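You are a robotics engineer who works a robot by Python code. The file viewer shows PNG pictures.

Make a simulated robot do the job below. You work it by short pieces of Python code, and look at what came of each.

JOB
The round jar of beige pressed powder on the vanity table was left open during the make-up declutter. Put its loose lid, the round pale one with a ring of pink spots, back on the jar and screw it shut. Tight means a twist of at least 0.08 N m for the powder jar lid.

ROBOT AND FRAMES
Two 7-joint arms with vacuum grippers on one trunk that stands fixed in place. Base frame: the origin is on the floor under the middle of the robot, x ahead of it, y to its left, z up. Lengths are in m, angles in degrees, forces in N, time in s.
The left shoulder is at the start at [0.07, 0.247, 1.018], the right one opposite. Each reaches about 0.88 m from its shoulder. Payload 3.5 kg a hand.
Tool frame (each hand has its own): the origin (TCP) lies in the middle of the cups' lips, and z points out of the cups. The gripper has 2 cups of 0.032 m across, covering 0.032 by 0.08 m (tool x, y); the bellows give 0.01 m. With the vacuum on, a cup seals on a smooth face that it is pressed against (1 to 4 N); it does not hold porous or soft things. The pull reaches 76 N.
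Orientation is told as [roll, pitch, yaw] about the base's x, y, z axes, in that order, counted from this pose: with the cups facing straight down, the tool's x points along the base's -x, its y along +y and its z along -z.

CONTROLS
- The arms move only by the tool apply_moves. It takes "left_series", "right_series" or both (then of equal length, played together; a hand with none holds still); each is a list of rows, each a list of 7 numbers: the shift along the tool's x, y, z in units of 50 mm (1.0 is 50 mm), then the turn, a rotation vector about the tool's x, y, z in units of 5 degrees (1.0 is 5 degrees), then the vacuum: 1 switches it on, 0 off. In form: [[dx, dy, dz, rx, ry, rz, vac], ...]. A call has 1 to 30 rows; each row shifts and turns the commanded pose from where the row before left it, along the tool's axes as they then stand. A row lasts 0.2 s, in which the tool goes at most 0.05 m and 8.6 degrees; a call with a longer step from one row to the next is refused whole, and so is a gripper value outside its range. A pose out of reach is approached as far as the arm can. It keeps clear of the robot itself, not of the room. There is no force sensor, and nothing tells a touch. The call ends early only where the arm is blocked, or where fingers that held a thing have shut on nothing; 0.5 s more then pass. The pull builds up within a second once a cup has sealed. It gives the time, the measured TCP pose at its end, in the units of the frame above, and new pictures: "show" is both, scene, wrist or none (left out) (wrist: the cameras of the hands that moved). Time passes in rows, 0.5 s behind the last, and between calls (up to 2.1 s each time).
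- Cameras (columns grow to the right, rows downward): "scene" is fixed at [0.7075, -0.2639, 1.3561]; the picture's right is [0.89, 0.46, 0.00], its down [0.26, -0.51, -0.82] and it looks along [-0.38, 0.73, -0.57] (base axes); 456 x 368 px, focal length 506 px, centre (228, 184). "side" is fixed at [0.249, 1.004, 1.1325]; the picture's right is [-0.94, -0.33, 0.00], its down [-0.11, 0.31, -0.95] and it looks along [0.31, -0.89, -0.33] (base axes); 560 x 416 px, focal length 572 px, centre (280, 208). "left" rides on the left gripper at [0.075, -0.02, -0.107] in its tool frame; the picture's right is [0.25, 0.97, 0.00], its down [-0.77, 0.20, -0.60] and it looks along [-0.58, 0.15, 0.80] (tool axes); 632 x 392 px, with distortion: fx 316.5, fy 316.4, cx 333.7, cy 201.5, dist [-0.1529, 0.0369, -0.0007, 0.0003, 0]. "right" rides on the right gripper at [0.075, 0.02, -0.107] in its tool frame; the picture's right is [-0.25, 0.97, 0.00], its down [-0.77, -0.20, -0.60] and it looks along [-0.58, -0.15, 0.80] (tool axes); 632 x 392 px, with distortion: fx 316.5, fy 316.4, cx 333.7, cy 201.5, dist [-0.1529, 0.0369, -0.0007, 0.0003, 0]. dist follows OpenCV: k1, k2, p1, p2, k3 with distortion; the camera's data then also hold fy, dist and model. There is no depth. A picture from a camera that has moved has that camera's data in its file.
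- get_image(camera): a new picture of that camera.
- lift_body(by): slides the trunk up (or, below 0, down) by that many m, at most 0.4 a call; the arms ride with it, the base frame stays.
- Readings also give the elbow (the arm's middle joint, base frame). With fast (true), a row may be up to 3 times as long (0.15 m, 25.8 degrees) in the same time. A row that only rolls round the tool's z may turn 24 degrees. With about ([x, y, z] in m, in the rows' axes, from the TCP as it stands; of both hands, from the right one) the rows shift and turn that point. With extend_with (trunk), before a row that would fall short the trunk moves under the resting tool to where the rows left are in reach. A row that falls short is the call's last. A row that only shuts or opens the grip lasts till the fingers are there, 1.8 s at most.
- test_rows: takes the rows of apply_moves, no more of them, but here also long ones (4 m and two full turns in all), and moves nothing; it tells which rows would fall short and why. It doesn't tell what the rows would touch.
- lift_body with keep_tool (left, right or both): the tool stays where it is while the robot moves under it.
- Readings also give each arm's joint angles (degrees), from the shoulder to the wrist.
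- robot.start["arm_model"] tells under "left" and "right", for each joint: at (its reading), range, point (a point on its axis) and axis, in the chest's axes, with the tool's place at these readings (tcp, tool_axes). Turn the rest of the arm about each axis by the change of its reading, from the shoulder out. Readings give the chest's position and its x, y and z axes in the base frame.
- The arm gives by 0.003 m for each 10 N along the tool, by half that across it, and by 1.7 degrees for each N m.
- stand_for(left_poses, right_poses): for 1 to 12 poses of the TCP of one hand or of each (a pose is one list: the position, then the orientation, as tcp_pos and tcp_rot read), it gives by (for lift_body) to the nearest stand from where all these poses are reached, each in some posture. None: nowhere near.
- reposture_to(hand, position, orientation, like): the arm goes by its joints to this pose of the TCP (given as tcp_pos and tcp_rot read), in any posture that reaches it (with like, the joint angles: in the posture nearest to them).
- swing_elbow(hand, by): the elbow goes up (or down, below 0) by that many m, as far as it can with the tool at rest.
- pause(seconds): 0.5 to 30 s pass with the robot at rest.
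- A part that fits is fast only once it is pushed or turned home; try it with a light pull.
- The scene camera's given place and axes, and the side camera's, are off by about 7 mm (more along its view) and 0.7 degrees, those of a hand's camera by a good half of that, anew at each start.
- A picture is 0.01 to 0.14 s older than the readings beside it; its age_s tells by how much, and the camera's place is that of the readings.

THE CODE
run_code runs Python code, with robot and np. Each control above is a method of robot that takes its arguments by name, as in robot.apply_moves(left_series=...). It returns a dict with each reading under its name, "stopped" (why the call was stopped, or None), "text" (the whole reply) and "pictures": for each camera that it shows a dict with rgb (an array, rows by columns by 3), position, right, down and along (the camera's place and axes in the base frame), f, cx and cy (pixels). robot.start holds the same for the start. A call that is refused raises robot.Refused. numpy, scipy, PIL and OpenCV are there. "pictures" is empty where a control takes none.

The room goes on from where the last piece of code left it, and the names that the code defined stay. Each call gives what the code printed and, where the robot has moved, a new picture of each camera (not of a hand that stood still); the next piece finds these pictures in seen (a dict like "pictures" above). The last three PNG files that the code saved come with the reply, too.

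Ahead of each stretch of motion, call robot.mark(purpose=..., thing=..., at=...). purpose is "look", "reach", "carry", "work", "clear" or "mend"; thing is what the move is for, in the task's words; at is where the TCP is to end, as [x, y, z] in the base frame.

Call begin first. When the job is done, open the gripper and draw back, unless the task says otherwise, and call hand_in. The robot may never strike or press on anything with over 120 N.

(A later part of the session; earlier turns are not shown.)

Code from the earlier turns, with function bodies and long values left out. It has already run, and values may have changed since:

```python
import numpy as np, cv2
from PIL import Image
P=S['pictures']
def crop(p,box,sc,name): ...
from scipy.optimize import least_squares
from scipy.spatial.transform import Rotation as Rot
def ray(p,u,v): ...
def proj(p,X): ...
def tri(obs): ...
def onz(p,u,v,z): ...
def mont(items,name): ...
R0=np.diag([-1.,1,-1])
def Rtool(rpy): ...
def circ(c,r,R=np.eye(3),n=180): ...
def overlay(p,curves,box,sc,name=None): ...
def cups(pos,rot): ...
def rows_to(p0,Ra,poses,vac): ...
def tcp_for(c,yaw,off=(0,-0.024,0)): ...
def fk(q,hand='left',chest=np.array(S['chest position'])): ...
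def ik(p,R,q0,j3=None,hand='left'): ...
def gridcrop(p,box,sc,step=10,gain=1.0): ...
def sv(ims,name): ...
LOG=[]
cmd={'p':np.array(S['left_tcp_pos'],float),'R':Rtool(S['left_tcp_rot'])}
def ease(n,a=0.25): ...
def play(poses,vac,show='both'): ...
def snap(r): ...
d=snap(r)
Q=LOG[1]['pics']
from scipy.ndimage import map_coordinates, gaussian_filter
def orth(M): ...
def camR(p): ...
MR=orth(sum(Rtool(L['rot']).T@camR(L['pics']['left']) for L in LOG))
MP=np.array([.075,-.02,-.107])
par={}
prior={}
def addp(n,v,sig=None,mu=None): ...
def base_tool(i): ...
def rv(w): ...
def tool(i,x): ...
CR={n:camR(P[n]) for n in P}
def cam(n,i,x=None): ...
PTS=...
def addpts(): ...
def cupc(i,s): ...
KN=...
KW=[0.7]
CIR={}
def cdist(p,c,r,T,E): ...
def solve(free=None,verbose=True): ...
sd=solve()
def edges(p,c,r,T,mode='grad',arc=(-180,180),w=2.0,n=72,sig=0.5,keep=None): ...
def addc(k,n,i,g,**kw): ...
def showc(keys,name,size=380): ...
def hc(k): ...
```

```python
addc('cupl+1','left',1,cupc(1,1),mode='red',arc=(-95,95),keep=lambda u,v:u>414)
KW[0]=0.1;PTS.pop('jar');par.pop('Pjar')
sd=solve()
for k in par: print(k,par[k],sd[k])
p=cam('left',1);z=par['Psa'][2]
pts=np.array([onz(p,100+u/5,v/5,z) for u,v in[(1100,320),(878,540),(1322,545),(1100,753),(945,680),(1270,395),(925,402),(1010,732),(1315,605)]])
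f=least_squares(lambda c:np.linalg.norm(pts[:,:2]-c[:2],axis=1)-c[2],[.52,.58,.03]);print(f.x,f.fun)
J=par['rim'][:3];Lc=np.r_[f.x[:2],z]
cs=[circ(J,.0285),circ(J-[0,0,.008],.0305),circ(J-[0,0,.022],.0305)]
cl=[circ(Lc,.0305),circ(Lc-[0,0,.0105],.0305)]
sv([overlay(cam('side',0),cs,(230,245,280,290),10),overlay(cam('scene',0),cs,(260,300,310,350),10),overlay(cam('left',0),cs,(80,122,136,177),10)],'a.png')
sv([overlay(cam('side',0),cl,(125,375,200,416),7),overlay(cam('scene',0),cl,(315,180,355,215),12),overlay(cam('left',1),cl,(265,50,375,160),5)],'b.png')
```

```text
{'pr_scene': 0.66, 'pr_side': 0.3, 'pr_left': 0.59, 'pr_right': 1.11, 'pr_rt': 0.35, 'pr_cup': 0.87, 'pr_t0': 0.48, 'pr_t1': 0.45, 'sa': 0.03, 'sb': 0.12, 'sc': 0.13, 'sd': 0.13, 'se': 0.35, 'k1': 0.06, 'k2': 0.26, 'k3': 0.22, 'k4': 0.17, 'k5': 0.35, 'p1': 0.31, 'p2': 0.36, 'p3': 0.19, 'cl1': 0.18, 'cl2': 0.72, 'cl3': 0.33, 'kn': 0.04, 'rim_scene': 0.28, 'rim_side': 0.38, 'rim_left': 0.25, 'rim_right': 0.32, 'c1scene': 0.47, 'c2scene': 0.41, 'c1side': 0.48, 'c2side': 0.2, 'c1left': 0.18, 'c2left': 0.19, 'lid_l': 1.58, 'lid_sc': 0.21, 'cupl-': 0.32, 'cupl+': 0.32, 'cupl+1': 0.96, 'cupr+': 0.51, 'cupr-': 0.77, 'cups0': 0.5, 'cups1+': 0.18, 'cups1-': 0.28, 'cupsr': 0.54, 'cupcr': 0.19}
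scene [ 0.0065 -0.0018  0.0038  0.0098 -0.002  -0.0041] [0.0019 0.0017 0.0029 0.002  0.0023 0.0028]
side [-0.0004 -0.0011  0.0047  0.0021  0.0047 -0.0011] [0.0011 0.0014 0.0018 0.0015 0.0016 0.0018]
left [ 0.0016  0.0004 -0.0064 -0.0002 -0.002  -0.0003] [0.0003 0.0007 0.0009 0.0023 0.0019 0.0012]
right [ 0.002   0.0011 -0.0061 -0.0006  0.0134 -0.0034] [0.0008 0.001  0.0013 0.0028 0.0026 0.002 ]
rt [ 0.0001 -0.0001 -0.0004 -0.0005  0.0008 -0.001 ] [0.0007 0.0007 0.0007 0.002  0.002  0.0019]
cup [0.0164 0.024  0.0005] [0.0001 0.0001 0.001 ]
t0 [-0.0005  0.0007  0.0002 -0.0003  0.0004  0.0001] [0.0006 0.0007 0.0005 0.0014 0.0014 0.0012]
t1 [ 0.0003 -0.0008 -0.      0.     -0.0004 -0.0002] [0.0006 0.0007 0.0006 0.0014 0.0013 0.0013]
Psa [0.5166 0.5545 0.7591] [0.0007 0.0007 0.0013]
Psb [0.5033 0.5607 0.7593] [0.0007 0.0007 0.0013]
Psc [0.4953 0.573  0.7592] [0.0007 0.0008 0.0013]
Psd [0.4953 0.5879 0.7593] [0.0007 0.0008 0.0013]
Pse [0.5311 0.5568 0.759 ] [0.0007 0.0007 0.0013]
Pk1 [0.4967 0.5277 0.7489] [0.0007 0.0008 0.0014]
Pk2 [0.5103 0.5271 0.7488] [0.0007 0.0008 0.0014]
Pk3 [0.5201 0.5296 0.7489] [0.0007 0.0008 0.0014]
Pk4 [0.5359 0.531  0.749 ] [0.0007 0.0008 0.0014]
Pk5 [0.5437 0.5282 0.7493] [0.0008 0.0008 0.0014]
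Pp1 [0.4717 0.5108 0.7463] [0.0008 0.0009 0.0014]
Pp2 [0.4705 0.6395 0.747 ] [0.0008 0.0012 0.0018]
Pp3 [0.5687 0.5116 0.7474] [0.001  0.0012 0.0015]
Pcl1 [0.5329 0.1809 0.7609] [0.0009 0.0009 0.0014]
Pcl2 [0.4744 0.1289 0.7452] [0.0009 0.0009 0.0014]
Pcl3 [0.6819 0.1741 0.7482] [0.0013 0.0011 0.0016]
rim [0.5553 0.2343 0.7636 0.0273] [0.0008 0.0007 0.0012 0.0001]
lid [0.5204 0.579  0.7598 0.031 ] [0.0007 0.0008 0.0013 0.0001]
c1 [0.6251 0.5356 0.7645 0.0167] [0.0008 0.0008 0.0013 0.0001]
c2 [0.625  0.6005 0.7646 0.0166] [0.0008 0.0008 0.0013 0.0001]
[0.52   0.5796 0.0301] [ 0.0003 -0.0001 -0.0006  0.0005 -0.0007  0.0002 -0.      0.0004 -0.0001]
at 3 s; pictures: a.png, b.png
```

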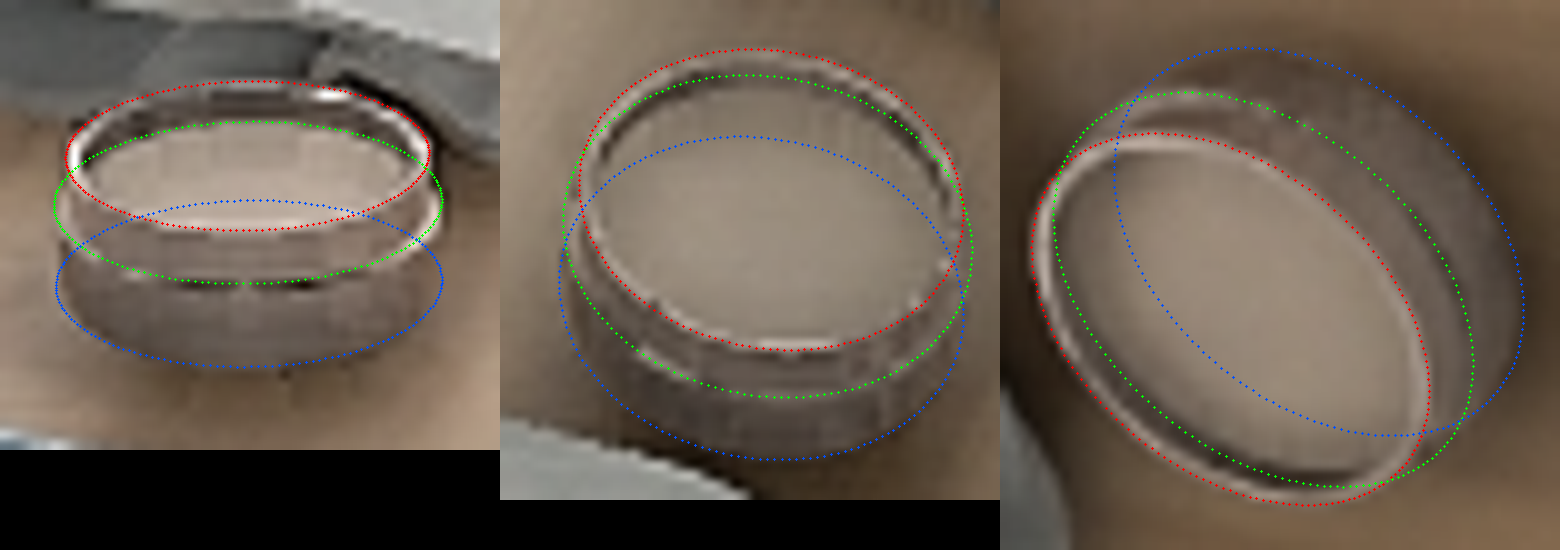

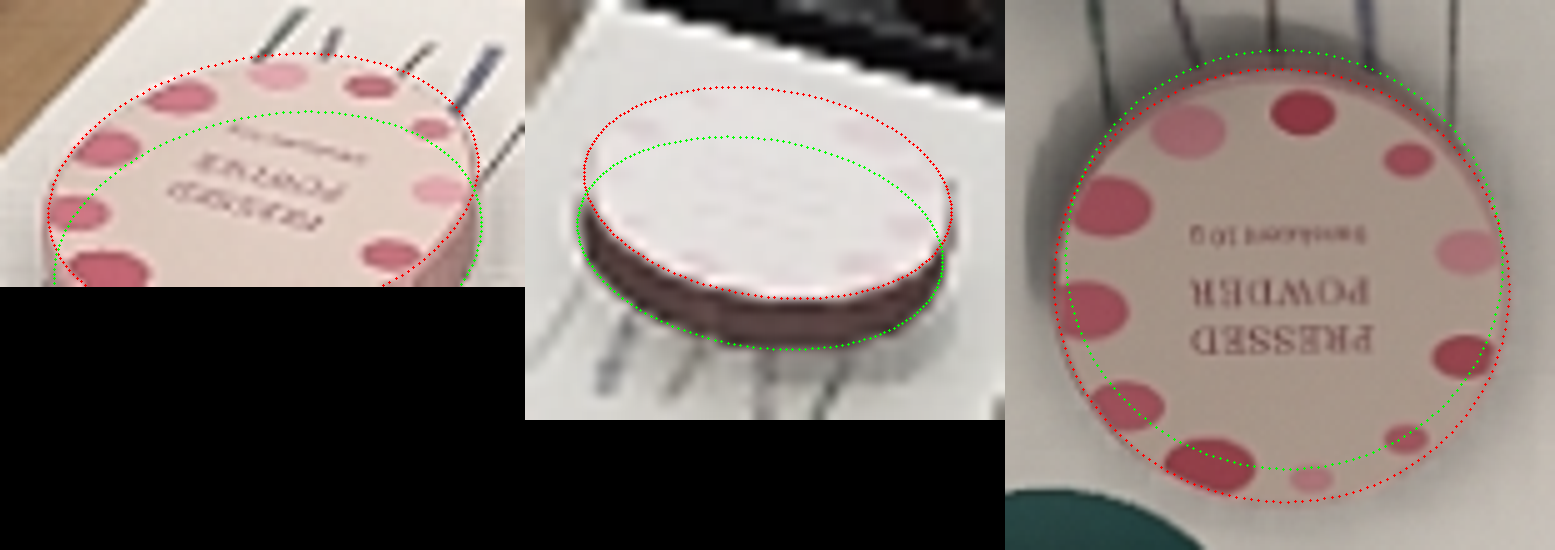

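```python
print(tool(1,par)[0]-cmd['p'])
OFF=np.array([0,-0.0135,0])
c0=cmd['p']+cmd['R']@OFF;cL=np.array([0.5198,0.5787,0.7593])
zs=[0.838,0.815,0.792,0.775,0.765,0.759,0.755]
fr=[.25,.65,.9,1,1,1,1]
poses=[tcp_for([*(c0+(cL-c0)*a)[:2],z],75,OFF) for a,z in zip(fr,zs)]
poses+=[poses[-1]]*3
def play(poses,vac,show='none'):
    rows=rows_to(cmd['p'],cmd['R'],poses,0)
    for j,w in enumerate(rows): w[6]=vac[j] if isinstance(vac,list) else vac
    r=robot.apply_moves(left_series=rows,show=show)
    cmd['p'],cmd['R']=np.array(poses[-1][0]),poses[-1][1]
    print('\n'.join(l for l in r['text'].split('\n') if not l.startswith(('right','chest a'))));print('stopped',r['stopped'],'commanded',cmd['p'],Rot.from_matrix(cmd['R']@R0).as_euler('xyz',degrees=True))
    return r
robot.mark(purpose='reach',thing='powder jar lid',at=[float(x) for x in poses[-1][0]])
r=play(poses,[0]*6+[1]*4);d=snap(r)
sv([gridcrop(d['pics']['left'],(200,100,440,290),4),gridcrop(d['pics']['side'],(120,330,220,416),6)],'a.png')
```

```text
[0.0001 0.0014 0.0005]
time: 4.9
left_tcp_pos: [0.506, 0.5834, 0.7568]
left_tcp_rot: [-0.7, 0.1, 74.7]
left_joint angles: [123.4, 22.7, -37.3, 82.9, -25.5, -36.5, 52.0]
left_elbow: [0.3522, 0.4004, 1.1745]
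left joints allow a turn about the tool's z of: [250.0, -170.0]
trunk travel left (down, up): [-0.514, 0.326]
chest position: [-0.0002, 0.0001, 1.0181]
stopped None commanded [0.5068 0.5822 0.755 ] [ 0.  0. 75.]
snap 2 [0.506  0.5834 0.7568] [-0.7  0.1 74.7] None
at 5 s; pictures: scene, left, side, a.png
```

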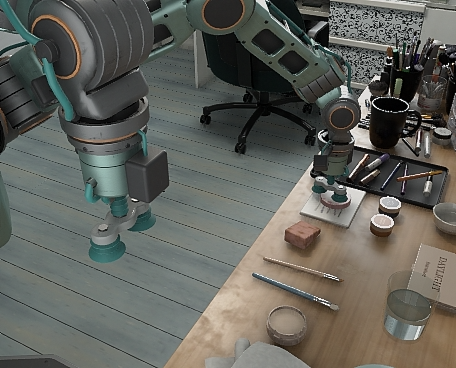

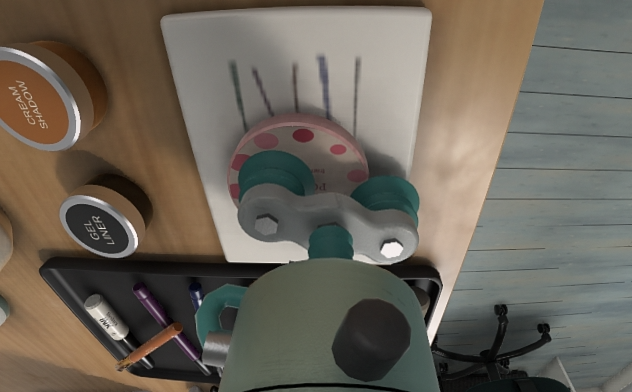

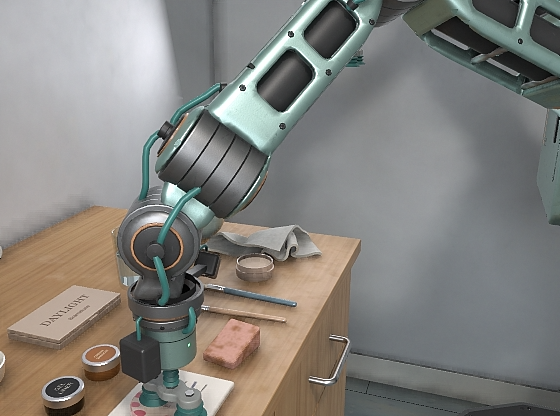

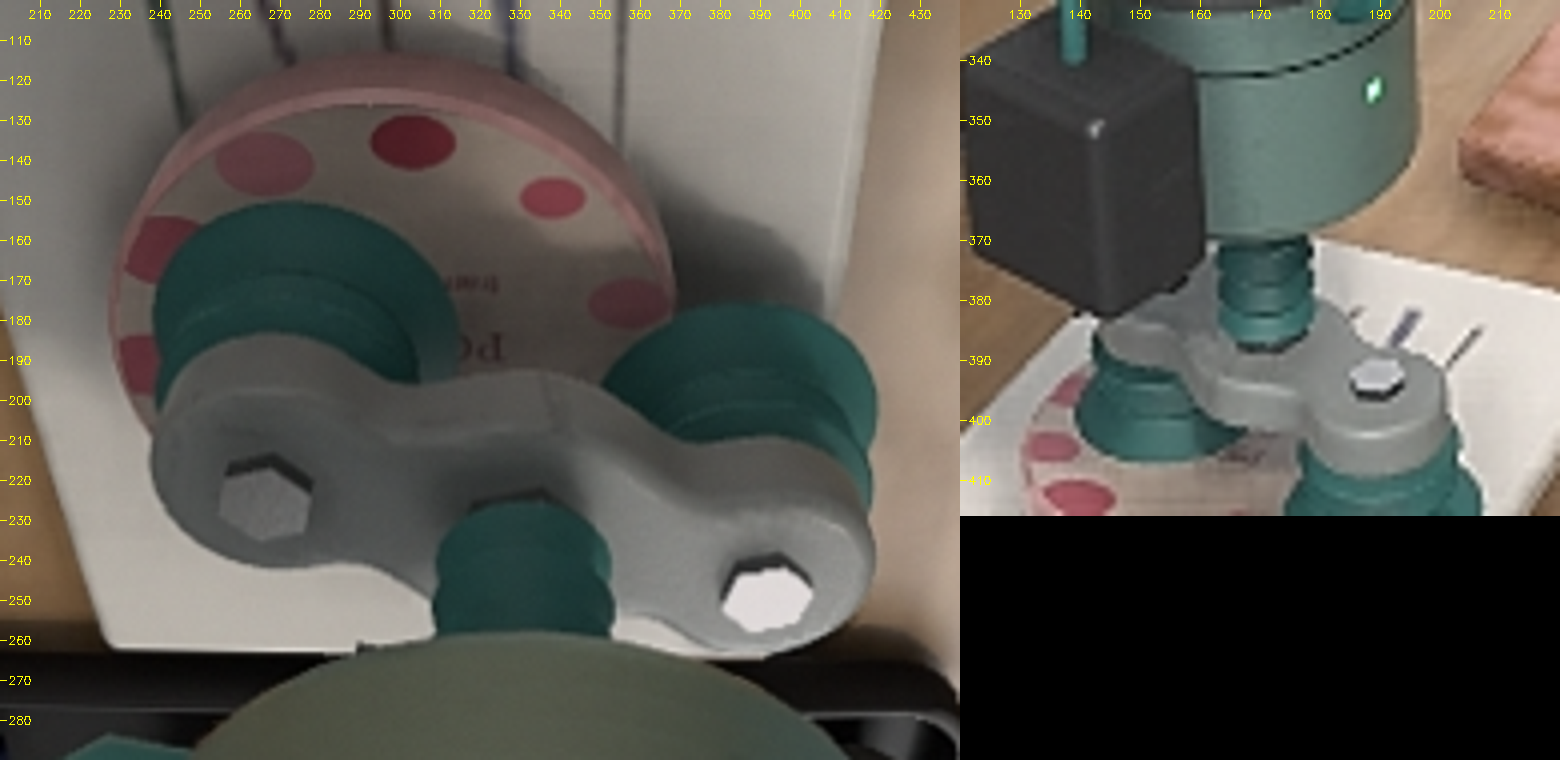

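```python
c0=cmd['p']+cmd['R']@OFF
poses=[tcp_for(c0+np.array(dd),y,OFF) for dd,y in [((0,0,.004),75),((0,0,.012),75),((0,-.001,.027),76),((.001,-.006,.045),79),((.002,-.016,.061),83),((.003,-.028,.070),87)]]
robot.mark(purpose='carry',thing='powder jar lid',at=[float(x) for x in tcp_for([0.5553,0.2343,0.766],155,OFF)[0]])
r=play(poses,1);d=snap(r)
sv([gridcrop(d['pics']['left'],(200,100,440,290),4),gridcrop(d['pics']['side'],(120,280,230,400),6)],'a.png')
```

```text
time: 6.7
left_tcp_pos: [0.5109, 0.5524, 0.825]
left_tcp_rot: [-0.1, -0.1, 87.0]
left_joint angles: [133.5, 17.9, -36.7, 88.7, -20.8, -42.1, 63.6]
left_elbow: [0.3332, 0.3743, 1.2285]
left joints allow a turn about the tool's z of: [260.0, -150.0]
trunk travel left (down, up): [-0.514, 0.326]
chest position: [0.0007, 0.0005, 1.0179]
stopped None commanded [0.5093 0.5514 0.825 ] [ 0.  0. 87.]
snap 3 [0.5109 0.5524 0.825 ] [-0.1 -0.1 87. ] None
at 7 s; pictures: scene, left, side, a.png
```

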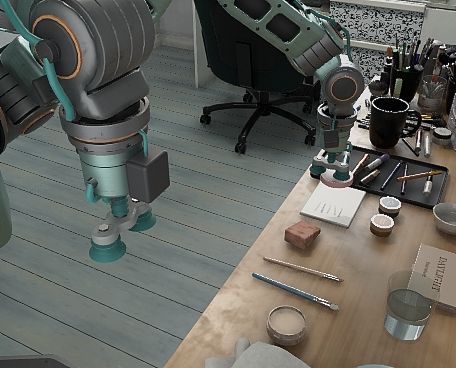

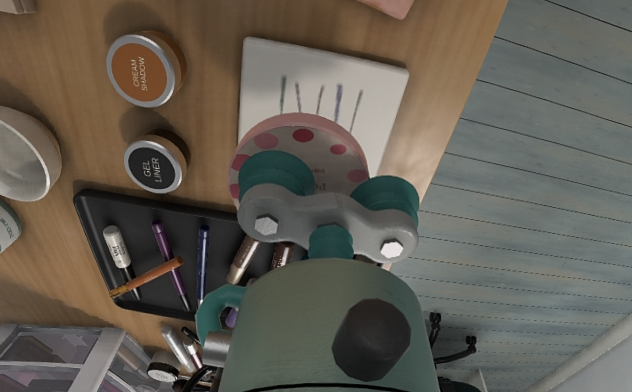

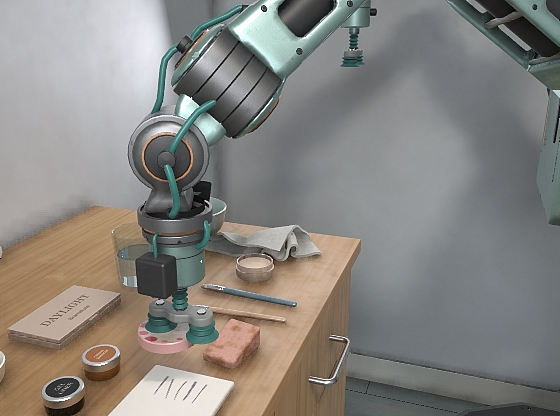

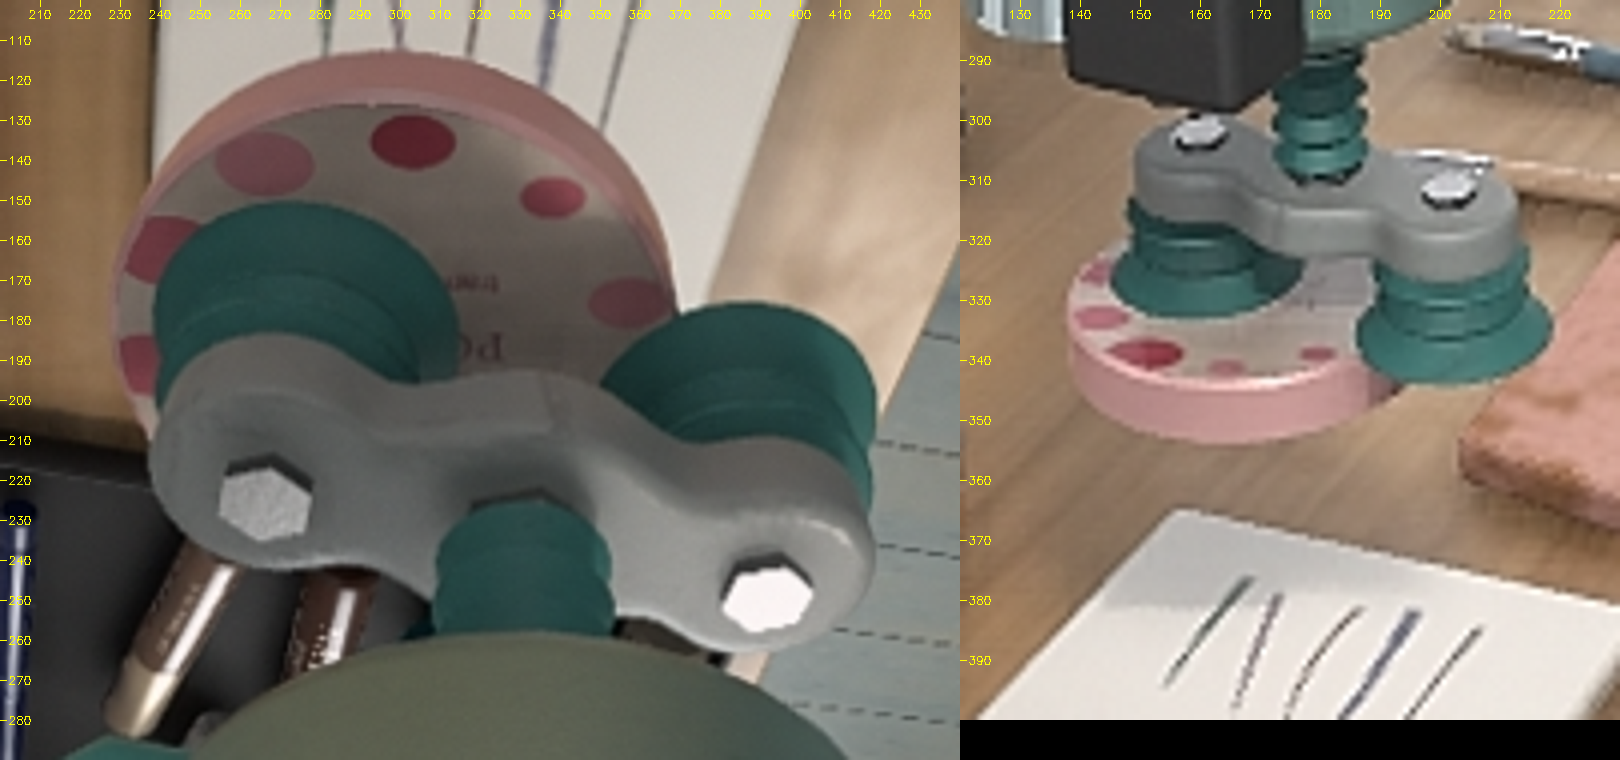

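```python
c0=cmd['p']+cmd['R']@OFF;c1=np.array([0.5515,0.280,0.822]);cm=(c0+c1)/2+[0,0,0.03]
poses=[tcp_for((1-s)**2*c0+2*s*(1-s)*cm+s*s*c1,87+(152-87)*s,OFF) for s in ease(11)]
r=play(poses,1);d=snap(r)
sv([gridcrop(d['pics']['left'],(200,40,480,280),3),gridcrop(d['pics']['side'],(200,190,310,300),7)],'a.png')
sv([gridcrop(d['pics']['right'],(440,0,632,180),4),gridcrop(d['pics']['scene'],(250,210,360,360),5)],'b.png')
```

```text
time: 9.1
left_tcp_pos: [0.5446, 0.2663, 0.8211]
left_tcp_rot: [-0.2, 0.0, 152.0]
left_joint angles: [139.1, 1.6, -1.6, 104.0, 0.5, -35.0, 149.4]
left_elbow: [0.328, 0.2577, 1.2674]
left joints allow a turn about the tool's z of: [180.0, -30.0]
trunk travel left (down, up): [-0.514, 0.326]
chest position: [0.0003, 0.0, 1.0164]
stopped None commanded [0.5452 0.2681 0.822 ] [  0.   0. 152.]
snap 4 [0.5446 0.2663 0.8211] [ -0.2   0.  152. ] None
at 9 s; pictures: scene, left, side, a.png, b.png
```

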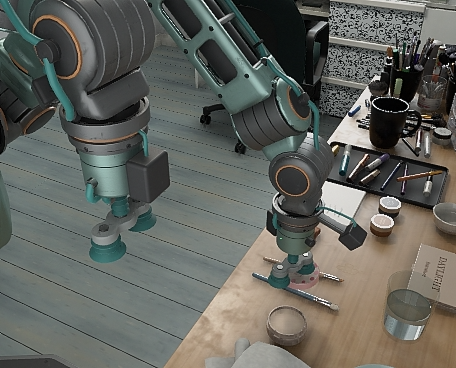

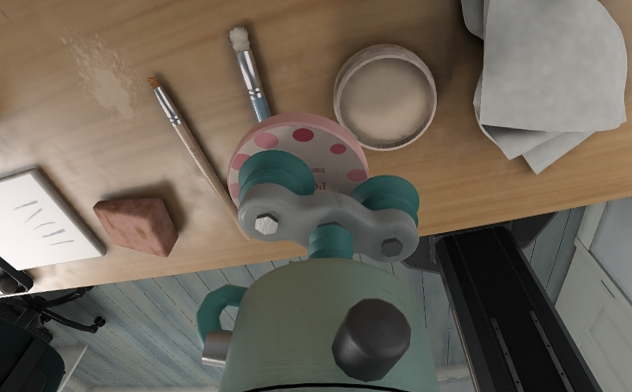

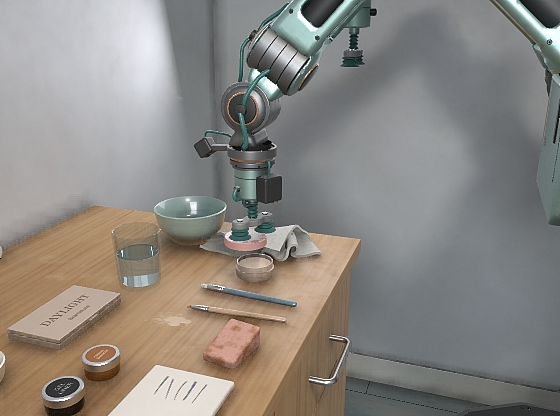

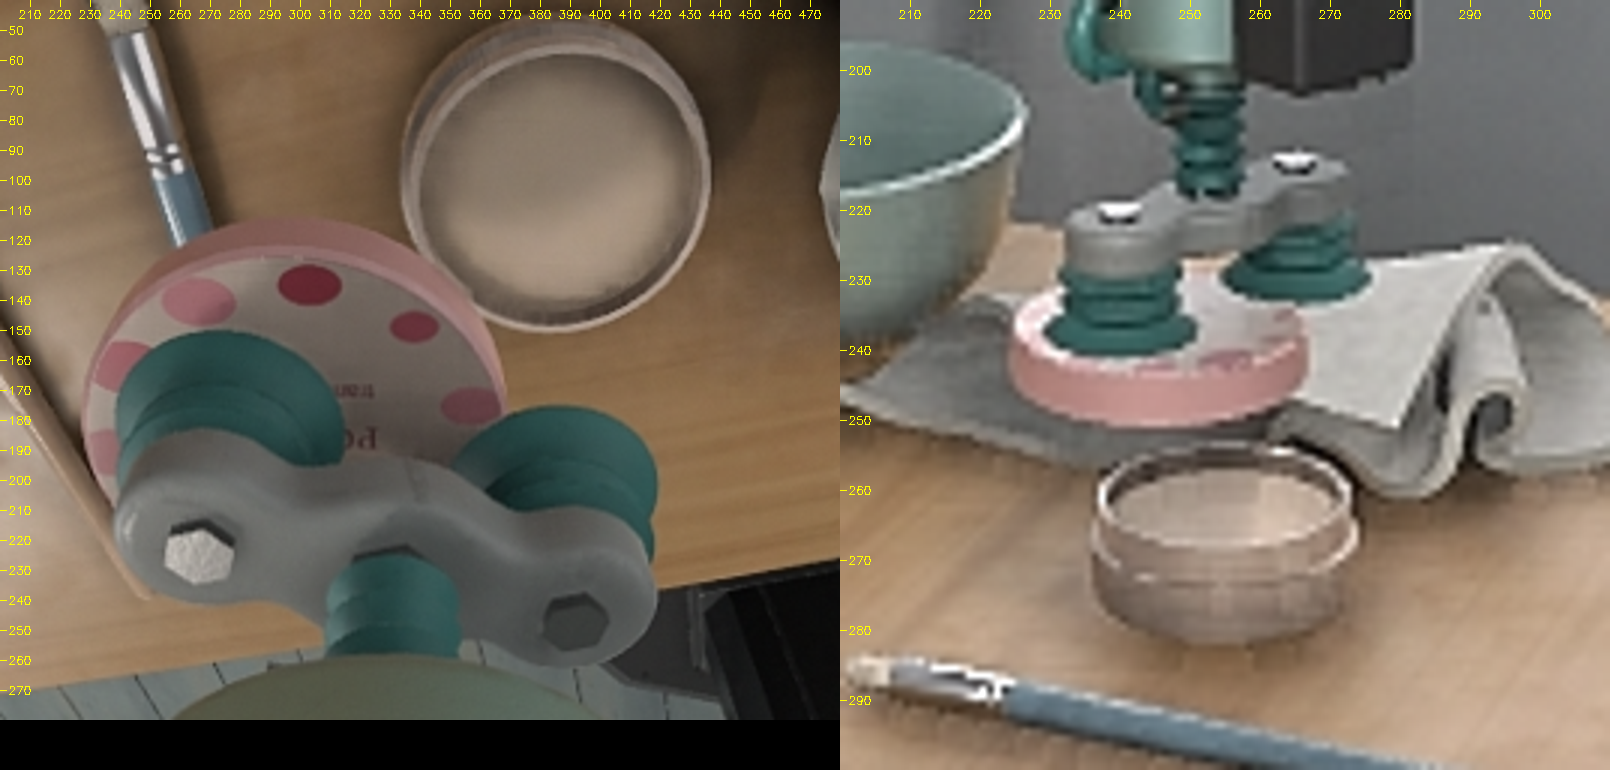

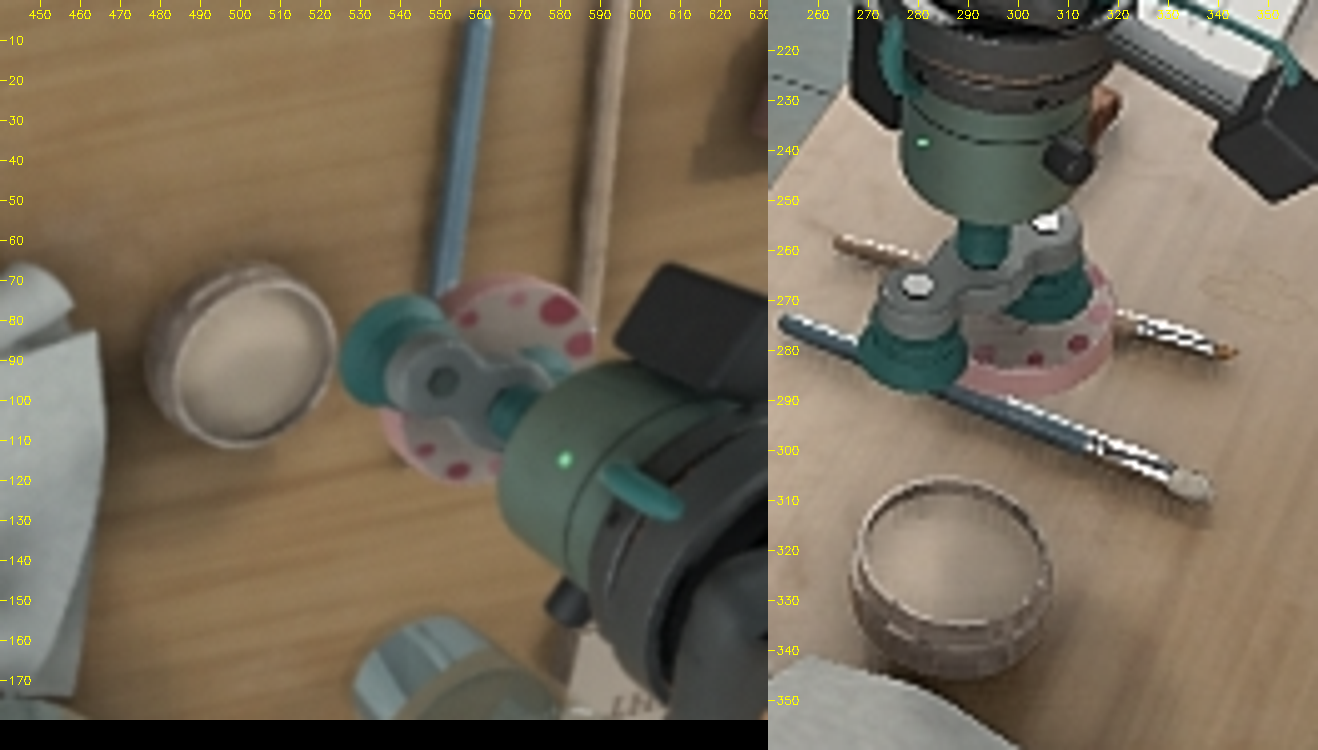

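```python
for i in(2,3,4): base_tool(i)
for k,uv in dict(sa=(303.2,135.7),sb=(338.2,149.5),se=(266.3,141)).items(): PTS[k].append(('left',2,*uv))
addp('hl',[0,-0.0135,-0.0015,0,0],[.005,.005,.002,.005,.005]);addp('ld',[.030,.031,.0105],[.001,.0005,.001])
def lidc(i,which,key='hl'):
    def f(x):
        t,T=tool(i,x);h=x[key];c=t+T@h[:3];T=T@rv([h[3],h[4],0]);l=x['ld']
        return (c,l[0],T) if which=='top' else (c+T[:,2]*l[2],l[1],T)
    return f
for rep in range(2):
    w=4 if rep==0 else 1.5
    for i in(2,3):
        for k in('c1','c2'): addc(k+'left%d'%i,'left',i,hc(k),mode='up',w=w+1)
    addc('rim_l4','left',4,hc('rim'),mode='ridge',w=w,keep=lambda u,v:not(u<365 and v>115))
    addc('lb_l','left',3,lidc(3,'bot'),mode='up',arc=(-50,50),w=w)
    addc('lb_s3','side',3,lidc(3,'bot'),mode='down',arc=(-70,60),w=2)
    addc('lb_s4','side',4,lidc(4,'bot'),mode='grad',arc=(-90,90),w=2)
    addc('lb_c4','scene',4,lidc(4,'bot'),mode='grad',arc=(-75,20),w=1.5)
    addc('lt_l','left',3,lidc(3,'top'),mode='red',arc=(-90,75),w=2.5 if rep==0 else 1.5)
    if rep==0: solve(['t2','t3','t4','hl','ld'],False)
sd=solve()
for k in par:
    if k[0]!='P': print(k,par[k],sd[k])
showc([k for k in CIR][-10:],'a.png',400)
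print('lid now',lidc(4,'top')(par)[0],'tool-cmd',tool(4,par)[0]-cmd['p'],Rot.from_matrix(tool(4,par)[1]@R0).as_euler('xyz',degrees=True))
```

```text
{'pr_scene': 0.67, 'pr_side': 0.28, 'pr_left': 0.6, 'pr_right': 1.05, 'pr_rt': 0.43, 'pr_cup': 0.94, 'pr_t0': 0.51, 'pr_t1': 0.5, 'pr_t2': 0.67, 'pr_t3': 0.69, 'pr_t4': 0.47, 'pr_hl': 0.54, 'pr_ld': 0.49, 'sa': 0.58, 'sb': 0.19, 'sc': 0.08, 'sd': 0.19, 'se': 0.7, 'k1': 0.06, 'k2': 0.28, 'k3': 0.21, 'k4': 0.19, 'k5': 0.37, 'p1': 0.28, 'p2': 0.36, 'p3': 0.18, 'cl1': 0.19, 'cl2': 0.71, 'cl3': 0.36, 'kn': 0.04, 'rim_scene': 0.28, 'rim_side': 0.39, 'rim_left': 0.26, 'rim_right': 0.32, 'c1scene': 0.51, 'c2scene': 0.44, 'c1side': 0.47, 'c2side': 0.21, 'c1left': 0.18, 'c2left': 0.17, 'lid_l': 1.58, 'lid_sc': 0.21, 'cupl-': 0.32, 'cupl+': 0.33, 'cupl+1': 0.95, 'cupr+': 0.51, 'cupr-': 0.77, 'cups0': 0.5, 'cups1+': 0.18, 'cups1-': 0.28, 'cupsr': 0.54, 'cupcr': 0.21, 'c1left2': 0.37, 'c2left2': 0.25, 'c1left3': 0.19, 'c2left3': 0.17, 'rim_l4': 0.45, 'lb_l': 0.48, 'lb_s3': 0.92, 'lb_s4': 0.29, 'lb_c4': 0.59, 'lt_l': 0.98}
scene [ 0.0073 -0.002   0.0015  0.0093 -0.003  -0.0034] [0.0017 0.0015 0.0024 0.0018 0.002  0.0022]
side [-0.0008 -0.0009  0.0036  0.0021  0.0049 -0.0015] [0.001  0.0012 0.0013 0.0013 0.0013 0.0014]
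left [ 0.0016  0.0005 -0.0066  0.0002 -0.0019 -0.0001] [0.0002 0.0006 0.0008 0.0017 0.0015 0.0011]
right [ 0.0018  0.0012 -0.0063 -0.0011  0.0122 -0.0035] [0.0008 0.001  0.0011 0.0024 0.0022 0.002 ]
rt [ 0.0002 -0.0005 -0.0003 -0.0005  0.0008 -0.001 ] [0.0006 0.0007 0.0006 0.0019 0.002  0.0019]
cup [0.0165 0.0241 0.0005] [0.0001 0.0001 0.0009]
t0 [-0.0004  0.0008  0.0001 -0.0005  0.0001  0.0001] [0.0005 0.0006 0.0005 0.0013 0.0013 0.0012]
t1 [ 0.0006 -0.0005 -0.0005  0.0005 -0.0003 -0.0005] [0.0004 0.0005 0.0004 0.0014 0.0011 0.0011]
rim [0.5557 0.2339 0.7629 0.0274] [0.0005 0.0005 0.001  0.0001]
lid [0.5207 0.5793 0.759  0.031 ] [0.0004 0.0005 0.0011 0.0001]
c1 [0.6256 0.5357 0.7637 0.0168] [0.0005 0.0005 0.001  0.    ]
c2 [0.6255 0.6008 0.7639 0.0167] [0.0005 0.0005 0.001  0.0001]
t2 [ 0.0004 -0.0001  0.0002 -0.0021  0.0003  0.001 ] [0.0004 0.0005 0.0005 0.0016 0.0014 0.0012]
t3 [-0.0009 -0.0006  0.0007  0.0003 -0.0001 -0.0006] [0.0004 0.0004 0.0005 0.0014 0.0013 0.0013]
t4 [-0.      0.0008 -0.0004  0.0002  0.0003 -0.0002] [0.0005 0.0005 0.0005 0.0014 0.0014 0.0015]
hl [-0.001  -0.0142 -0.0016  0.0031  0.005 ] [0.0002 0.0001 0.0009 0.0043 0.005 ]
ld [0.0304 0.031  0.0113] [0.0001 0.0002 0.0004]
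lid now [0.5506 0.2808 0.823 ] tool-cmd [-0.0003 -0.0003 -0.0006] [ -0.228   -0.0855 152.0405]
at 9 s; pictures: a.png
```

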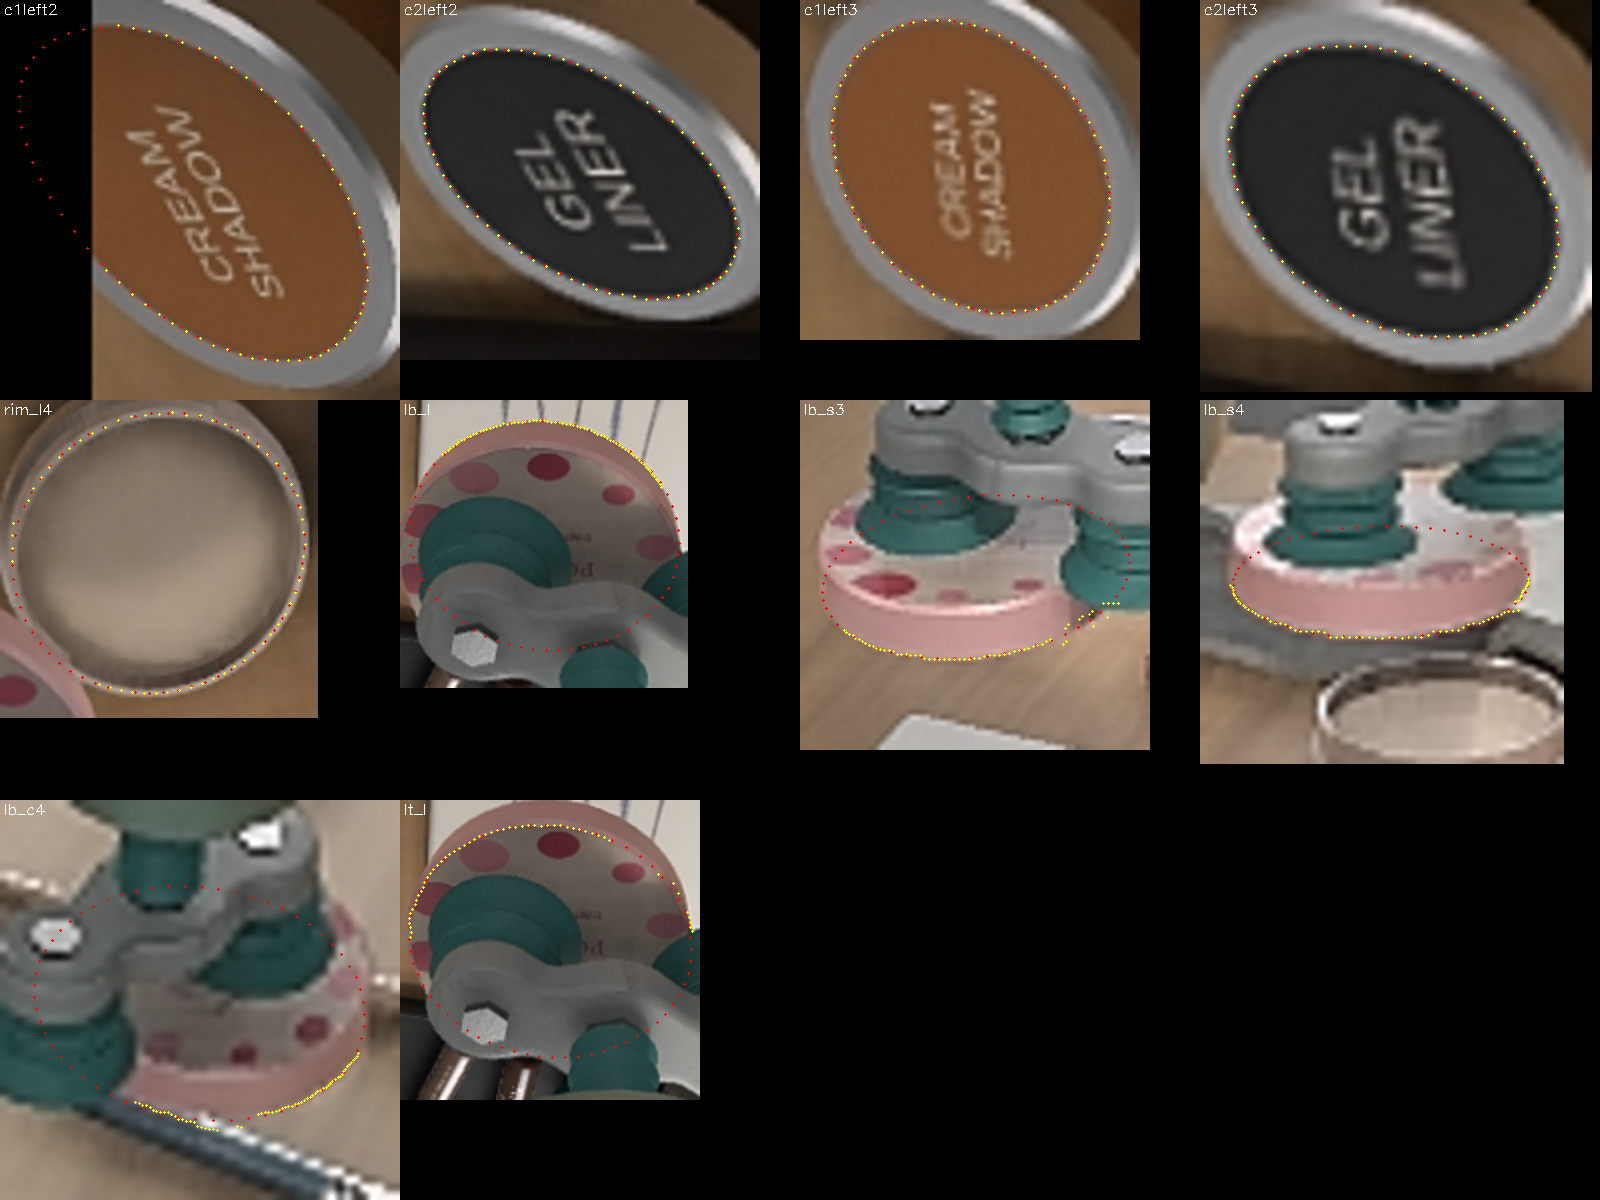

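```python
OFF=np.array([par['hl'][0],par['hl'][1],0]);J=par['rim'][:3].copy()
c0=cmd['p']+cmd['R']@OFF;c1=np.array([J[0]+.0002,J[1]+.0002,0.7775]);cm=np.array([c1[0],c1[1],0.812])
poses=[tcp_for((1-s)**2*c0+2*s*(1-s)*cm+s*s*c1,152+8*s,OFF) for s in ease(6,.35)]
r=play(poses,1);d=snap(r)
def refit(i,w=2.0):
    base_tool(i)
    return i
i=refit(len(LOG)-1)
def views(i,name='a.png',curves=None):
    cs=curves if curves is not None else [circ(J,.0285,n=60),circ(J-[0,0,.022],.0305,n=60),circ(*lidc(i,'bot')(par),n=60)]
    a=overlay(cam('left',i),cs,(215,80,395,230),4);b=overlay(cam('right',i),cs,(470,60,542,120),10)
    c=overlay(cam('side',i),cs,(220,228,292,288),10);e=overlay(cam('scene',i),cs,(250,290,322,350),10)
    Image.fromarray(np.vstack([np.hstack([a,b]),np.hstack([c,e])])).save(name)
views(i)
```

```text
time: 10.8
left_tcp_pos: [0.5505, 0.2209, 0.7774]
left_tcp_rot: [0.0, -0.1, 160.1]
left_joint angles: [132.7, -1.6, 3.1, 101.7, 1.4, -31.0, 162.6]
left_elbow: [0.355, 0.235, 1.2405]
left joints allow a turn about the tool's z of: [150.0, -20.0]
trunk travel left (down, up): [-0.514, 0.326]
chest position: [0.0004, 0.0004, 1.0193]
stopped None commanded [0.552  0.2204 0.7775] [  0.   0. 160.]
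snap 5 [0.5505 0.2209 0.7774] [  0.   -0.1 160.1] None
at 11 s; pictures: scene, left, side, a.png
```

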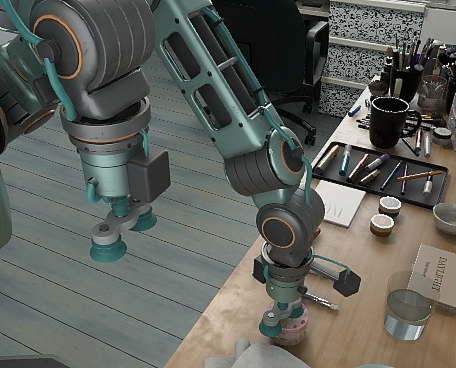

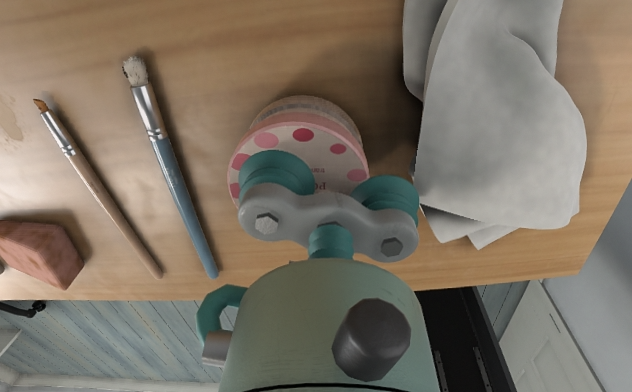

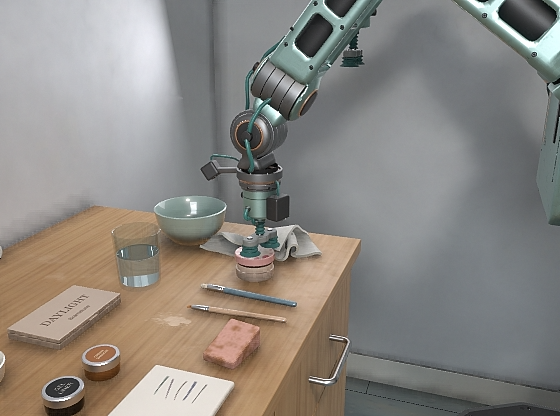

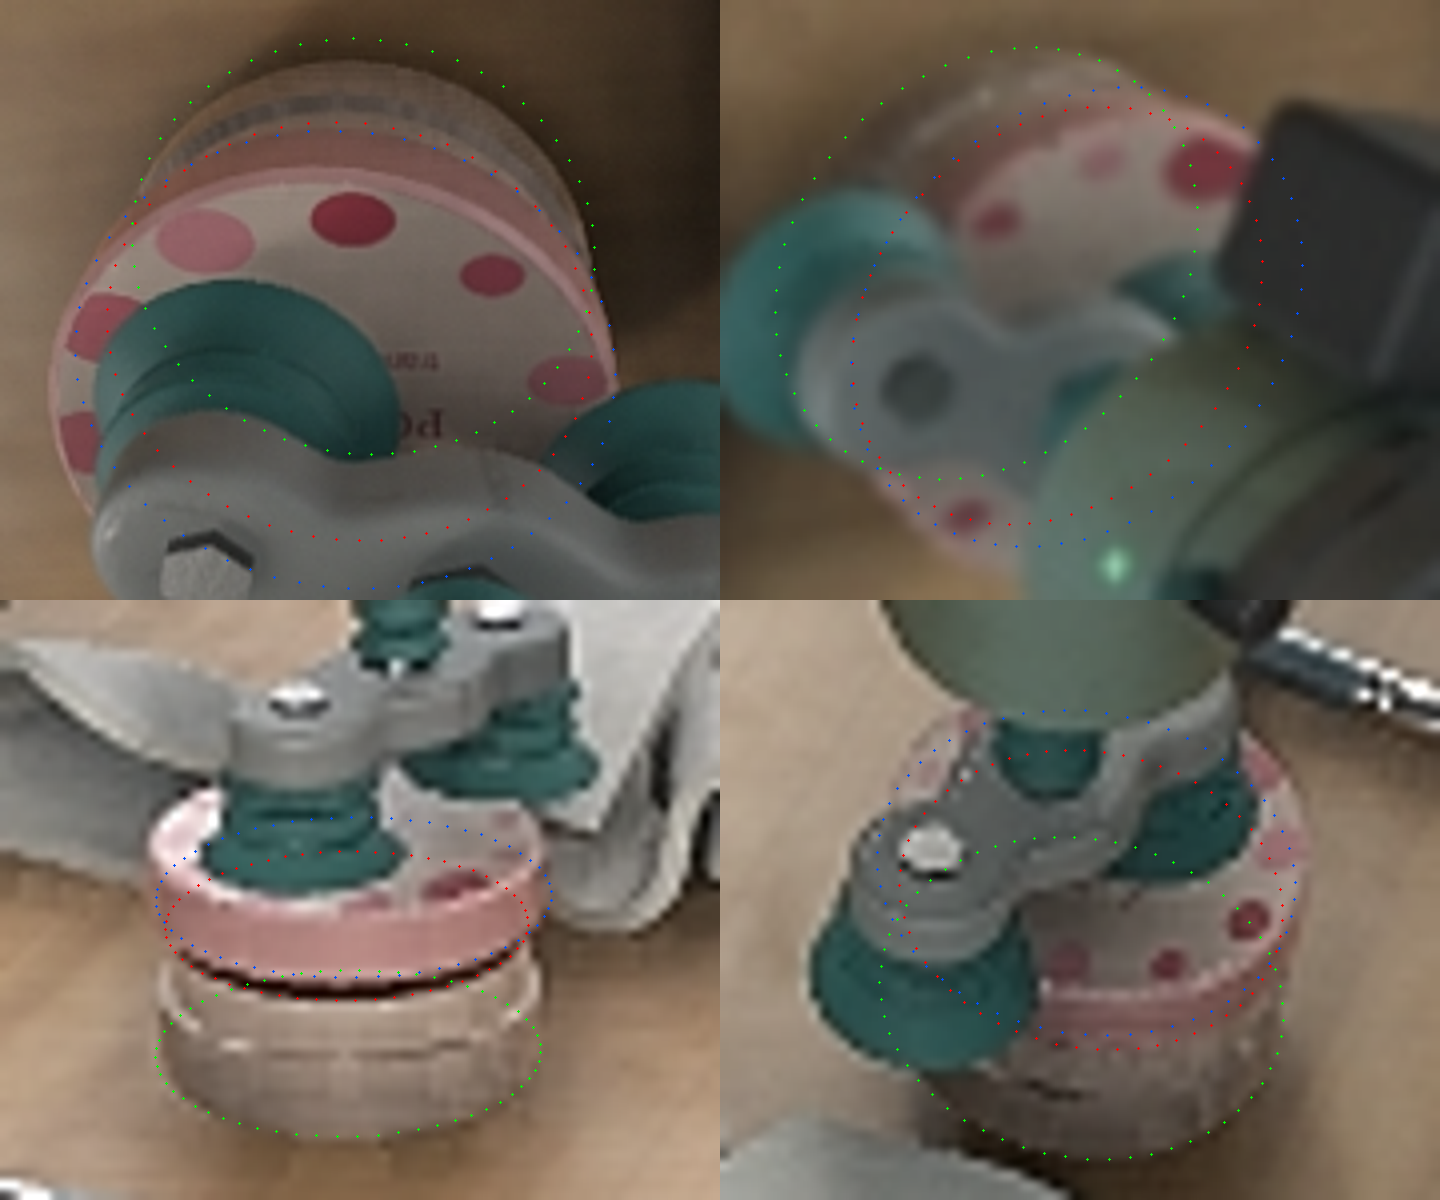

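```python
addp('jb',[.021,.030],[.002,.001])
jb=lambda x:(x['rim'][:3]-[0,0,x['jb'][0]],x['jb'][1],np.eye(3))
addc('jb_s','side',0,jb,mode='grad',arc=(-75,75),w=1.5);addc('jb_c','scene',4,jb,mode='grad',arc=(-75,75),w=1.5)
addc('jb_l4','left',4,jb,mode='grad',arc=(-50,50),w=3);addc('jb_l0','left',0,jb,mode='grad',arc=(-70,70),w=1.5);addc('jb_r','right',0,jb,mode='grad',arc=(-70,70),w=1.5)
addc('lb_s5','side',5,lidc(5,'bot'),mode='down',arc=(-65,65),w=2)
addc('lt_s5','side',5,lidc(5,'top'),mode='down',arc=(-140,-90),w=2)
CIR.pop('lt_s5',None)
def cuph(i,s):
    def f(x):
        t,T=tool(i,x);return t+T@np.array([0,s*x['cup'][1],x['hl'][2]+x['cup'][2]]),x['cup'][0],T
    return f
for i in(4,5):
    addc('cc%d'%i,'scene',i,cuph(i,1),mode='red',arc=(-90,90),w=2);addc('cs%d'%i,'side',i,cuph(i,-1),mode='red',arc=(-90,90),w=2)
solve(['t5','jb'],False)
addc('jb_l5','left',5,jb,mode='down',arc=(-45,45),w=4)
sd=solve(['t4','t5','jb','rim','hl','ld','left','scene','side'],False)
showc([k for k in CIR][-11:],'a.png',400)
for k in['t4','t5','jb','rim','hl','ld']:print(k,par[k],sd[k])
print('lid bottom - rim',lidc(5,'bot')(par)[0]-par['rim'][:3],'tool-cmd',tool(5,par)[0]-cmd['p'],Rot.from_matrix(tool(5,par)[1]@R0).as_euler('xyz',degrees=True))
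```

```text
t4 [-0.0001  0.0007 -0.0002  0.0007 -0.0001 -0.0002] [0.0001 0.0001 0.0001 0.0011 0.0012 0.0014]
t5 [ 0.0014 -0.0007 -0.0014  0.0001 -0.0004  0.0003] [0.0001 0.0001 0.0002 0.0014 0.0015 0.0015]
jb [0.0223 0.0296] [0.0002 0.0001]
rim [0.5557 0.2339 0.763  0.0274] [0.0001 0.0001 0.0001 0.    ]
hl [-0.0009 -0.0142 -0.0019  0.0013  0.0046] [0.0001 0.0001 0.0001 0.0037 0.0046]
ld [0.0304 0.0309 0.0118] [0.0001 0.0001 0.0002]
lid bottom - rim [ 0.0001 -0.0005  0.0036] tool-cmd [-0.0002 -0.0007 -0.001 ] [ -0.0043  -0.0938 160.1046]
at 11 s; pictures: a.png
```

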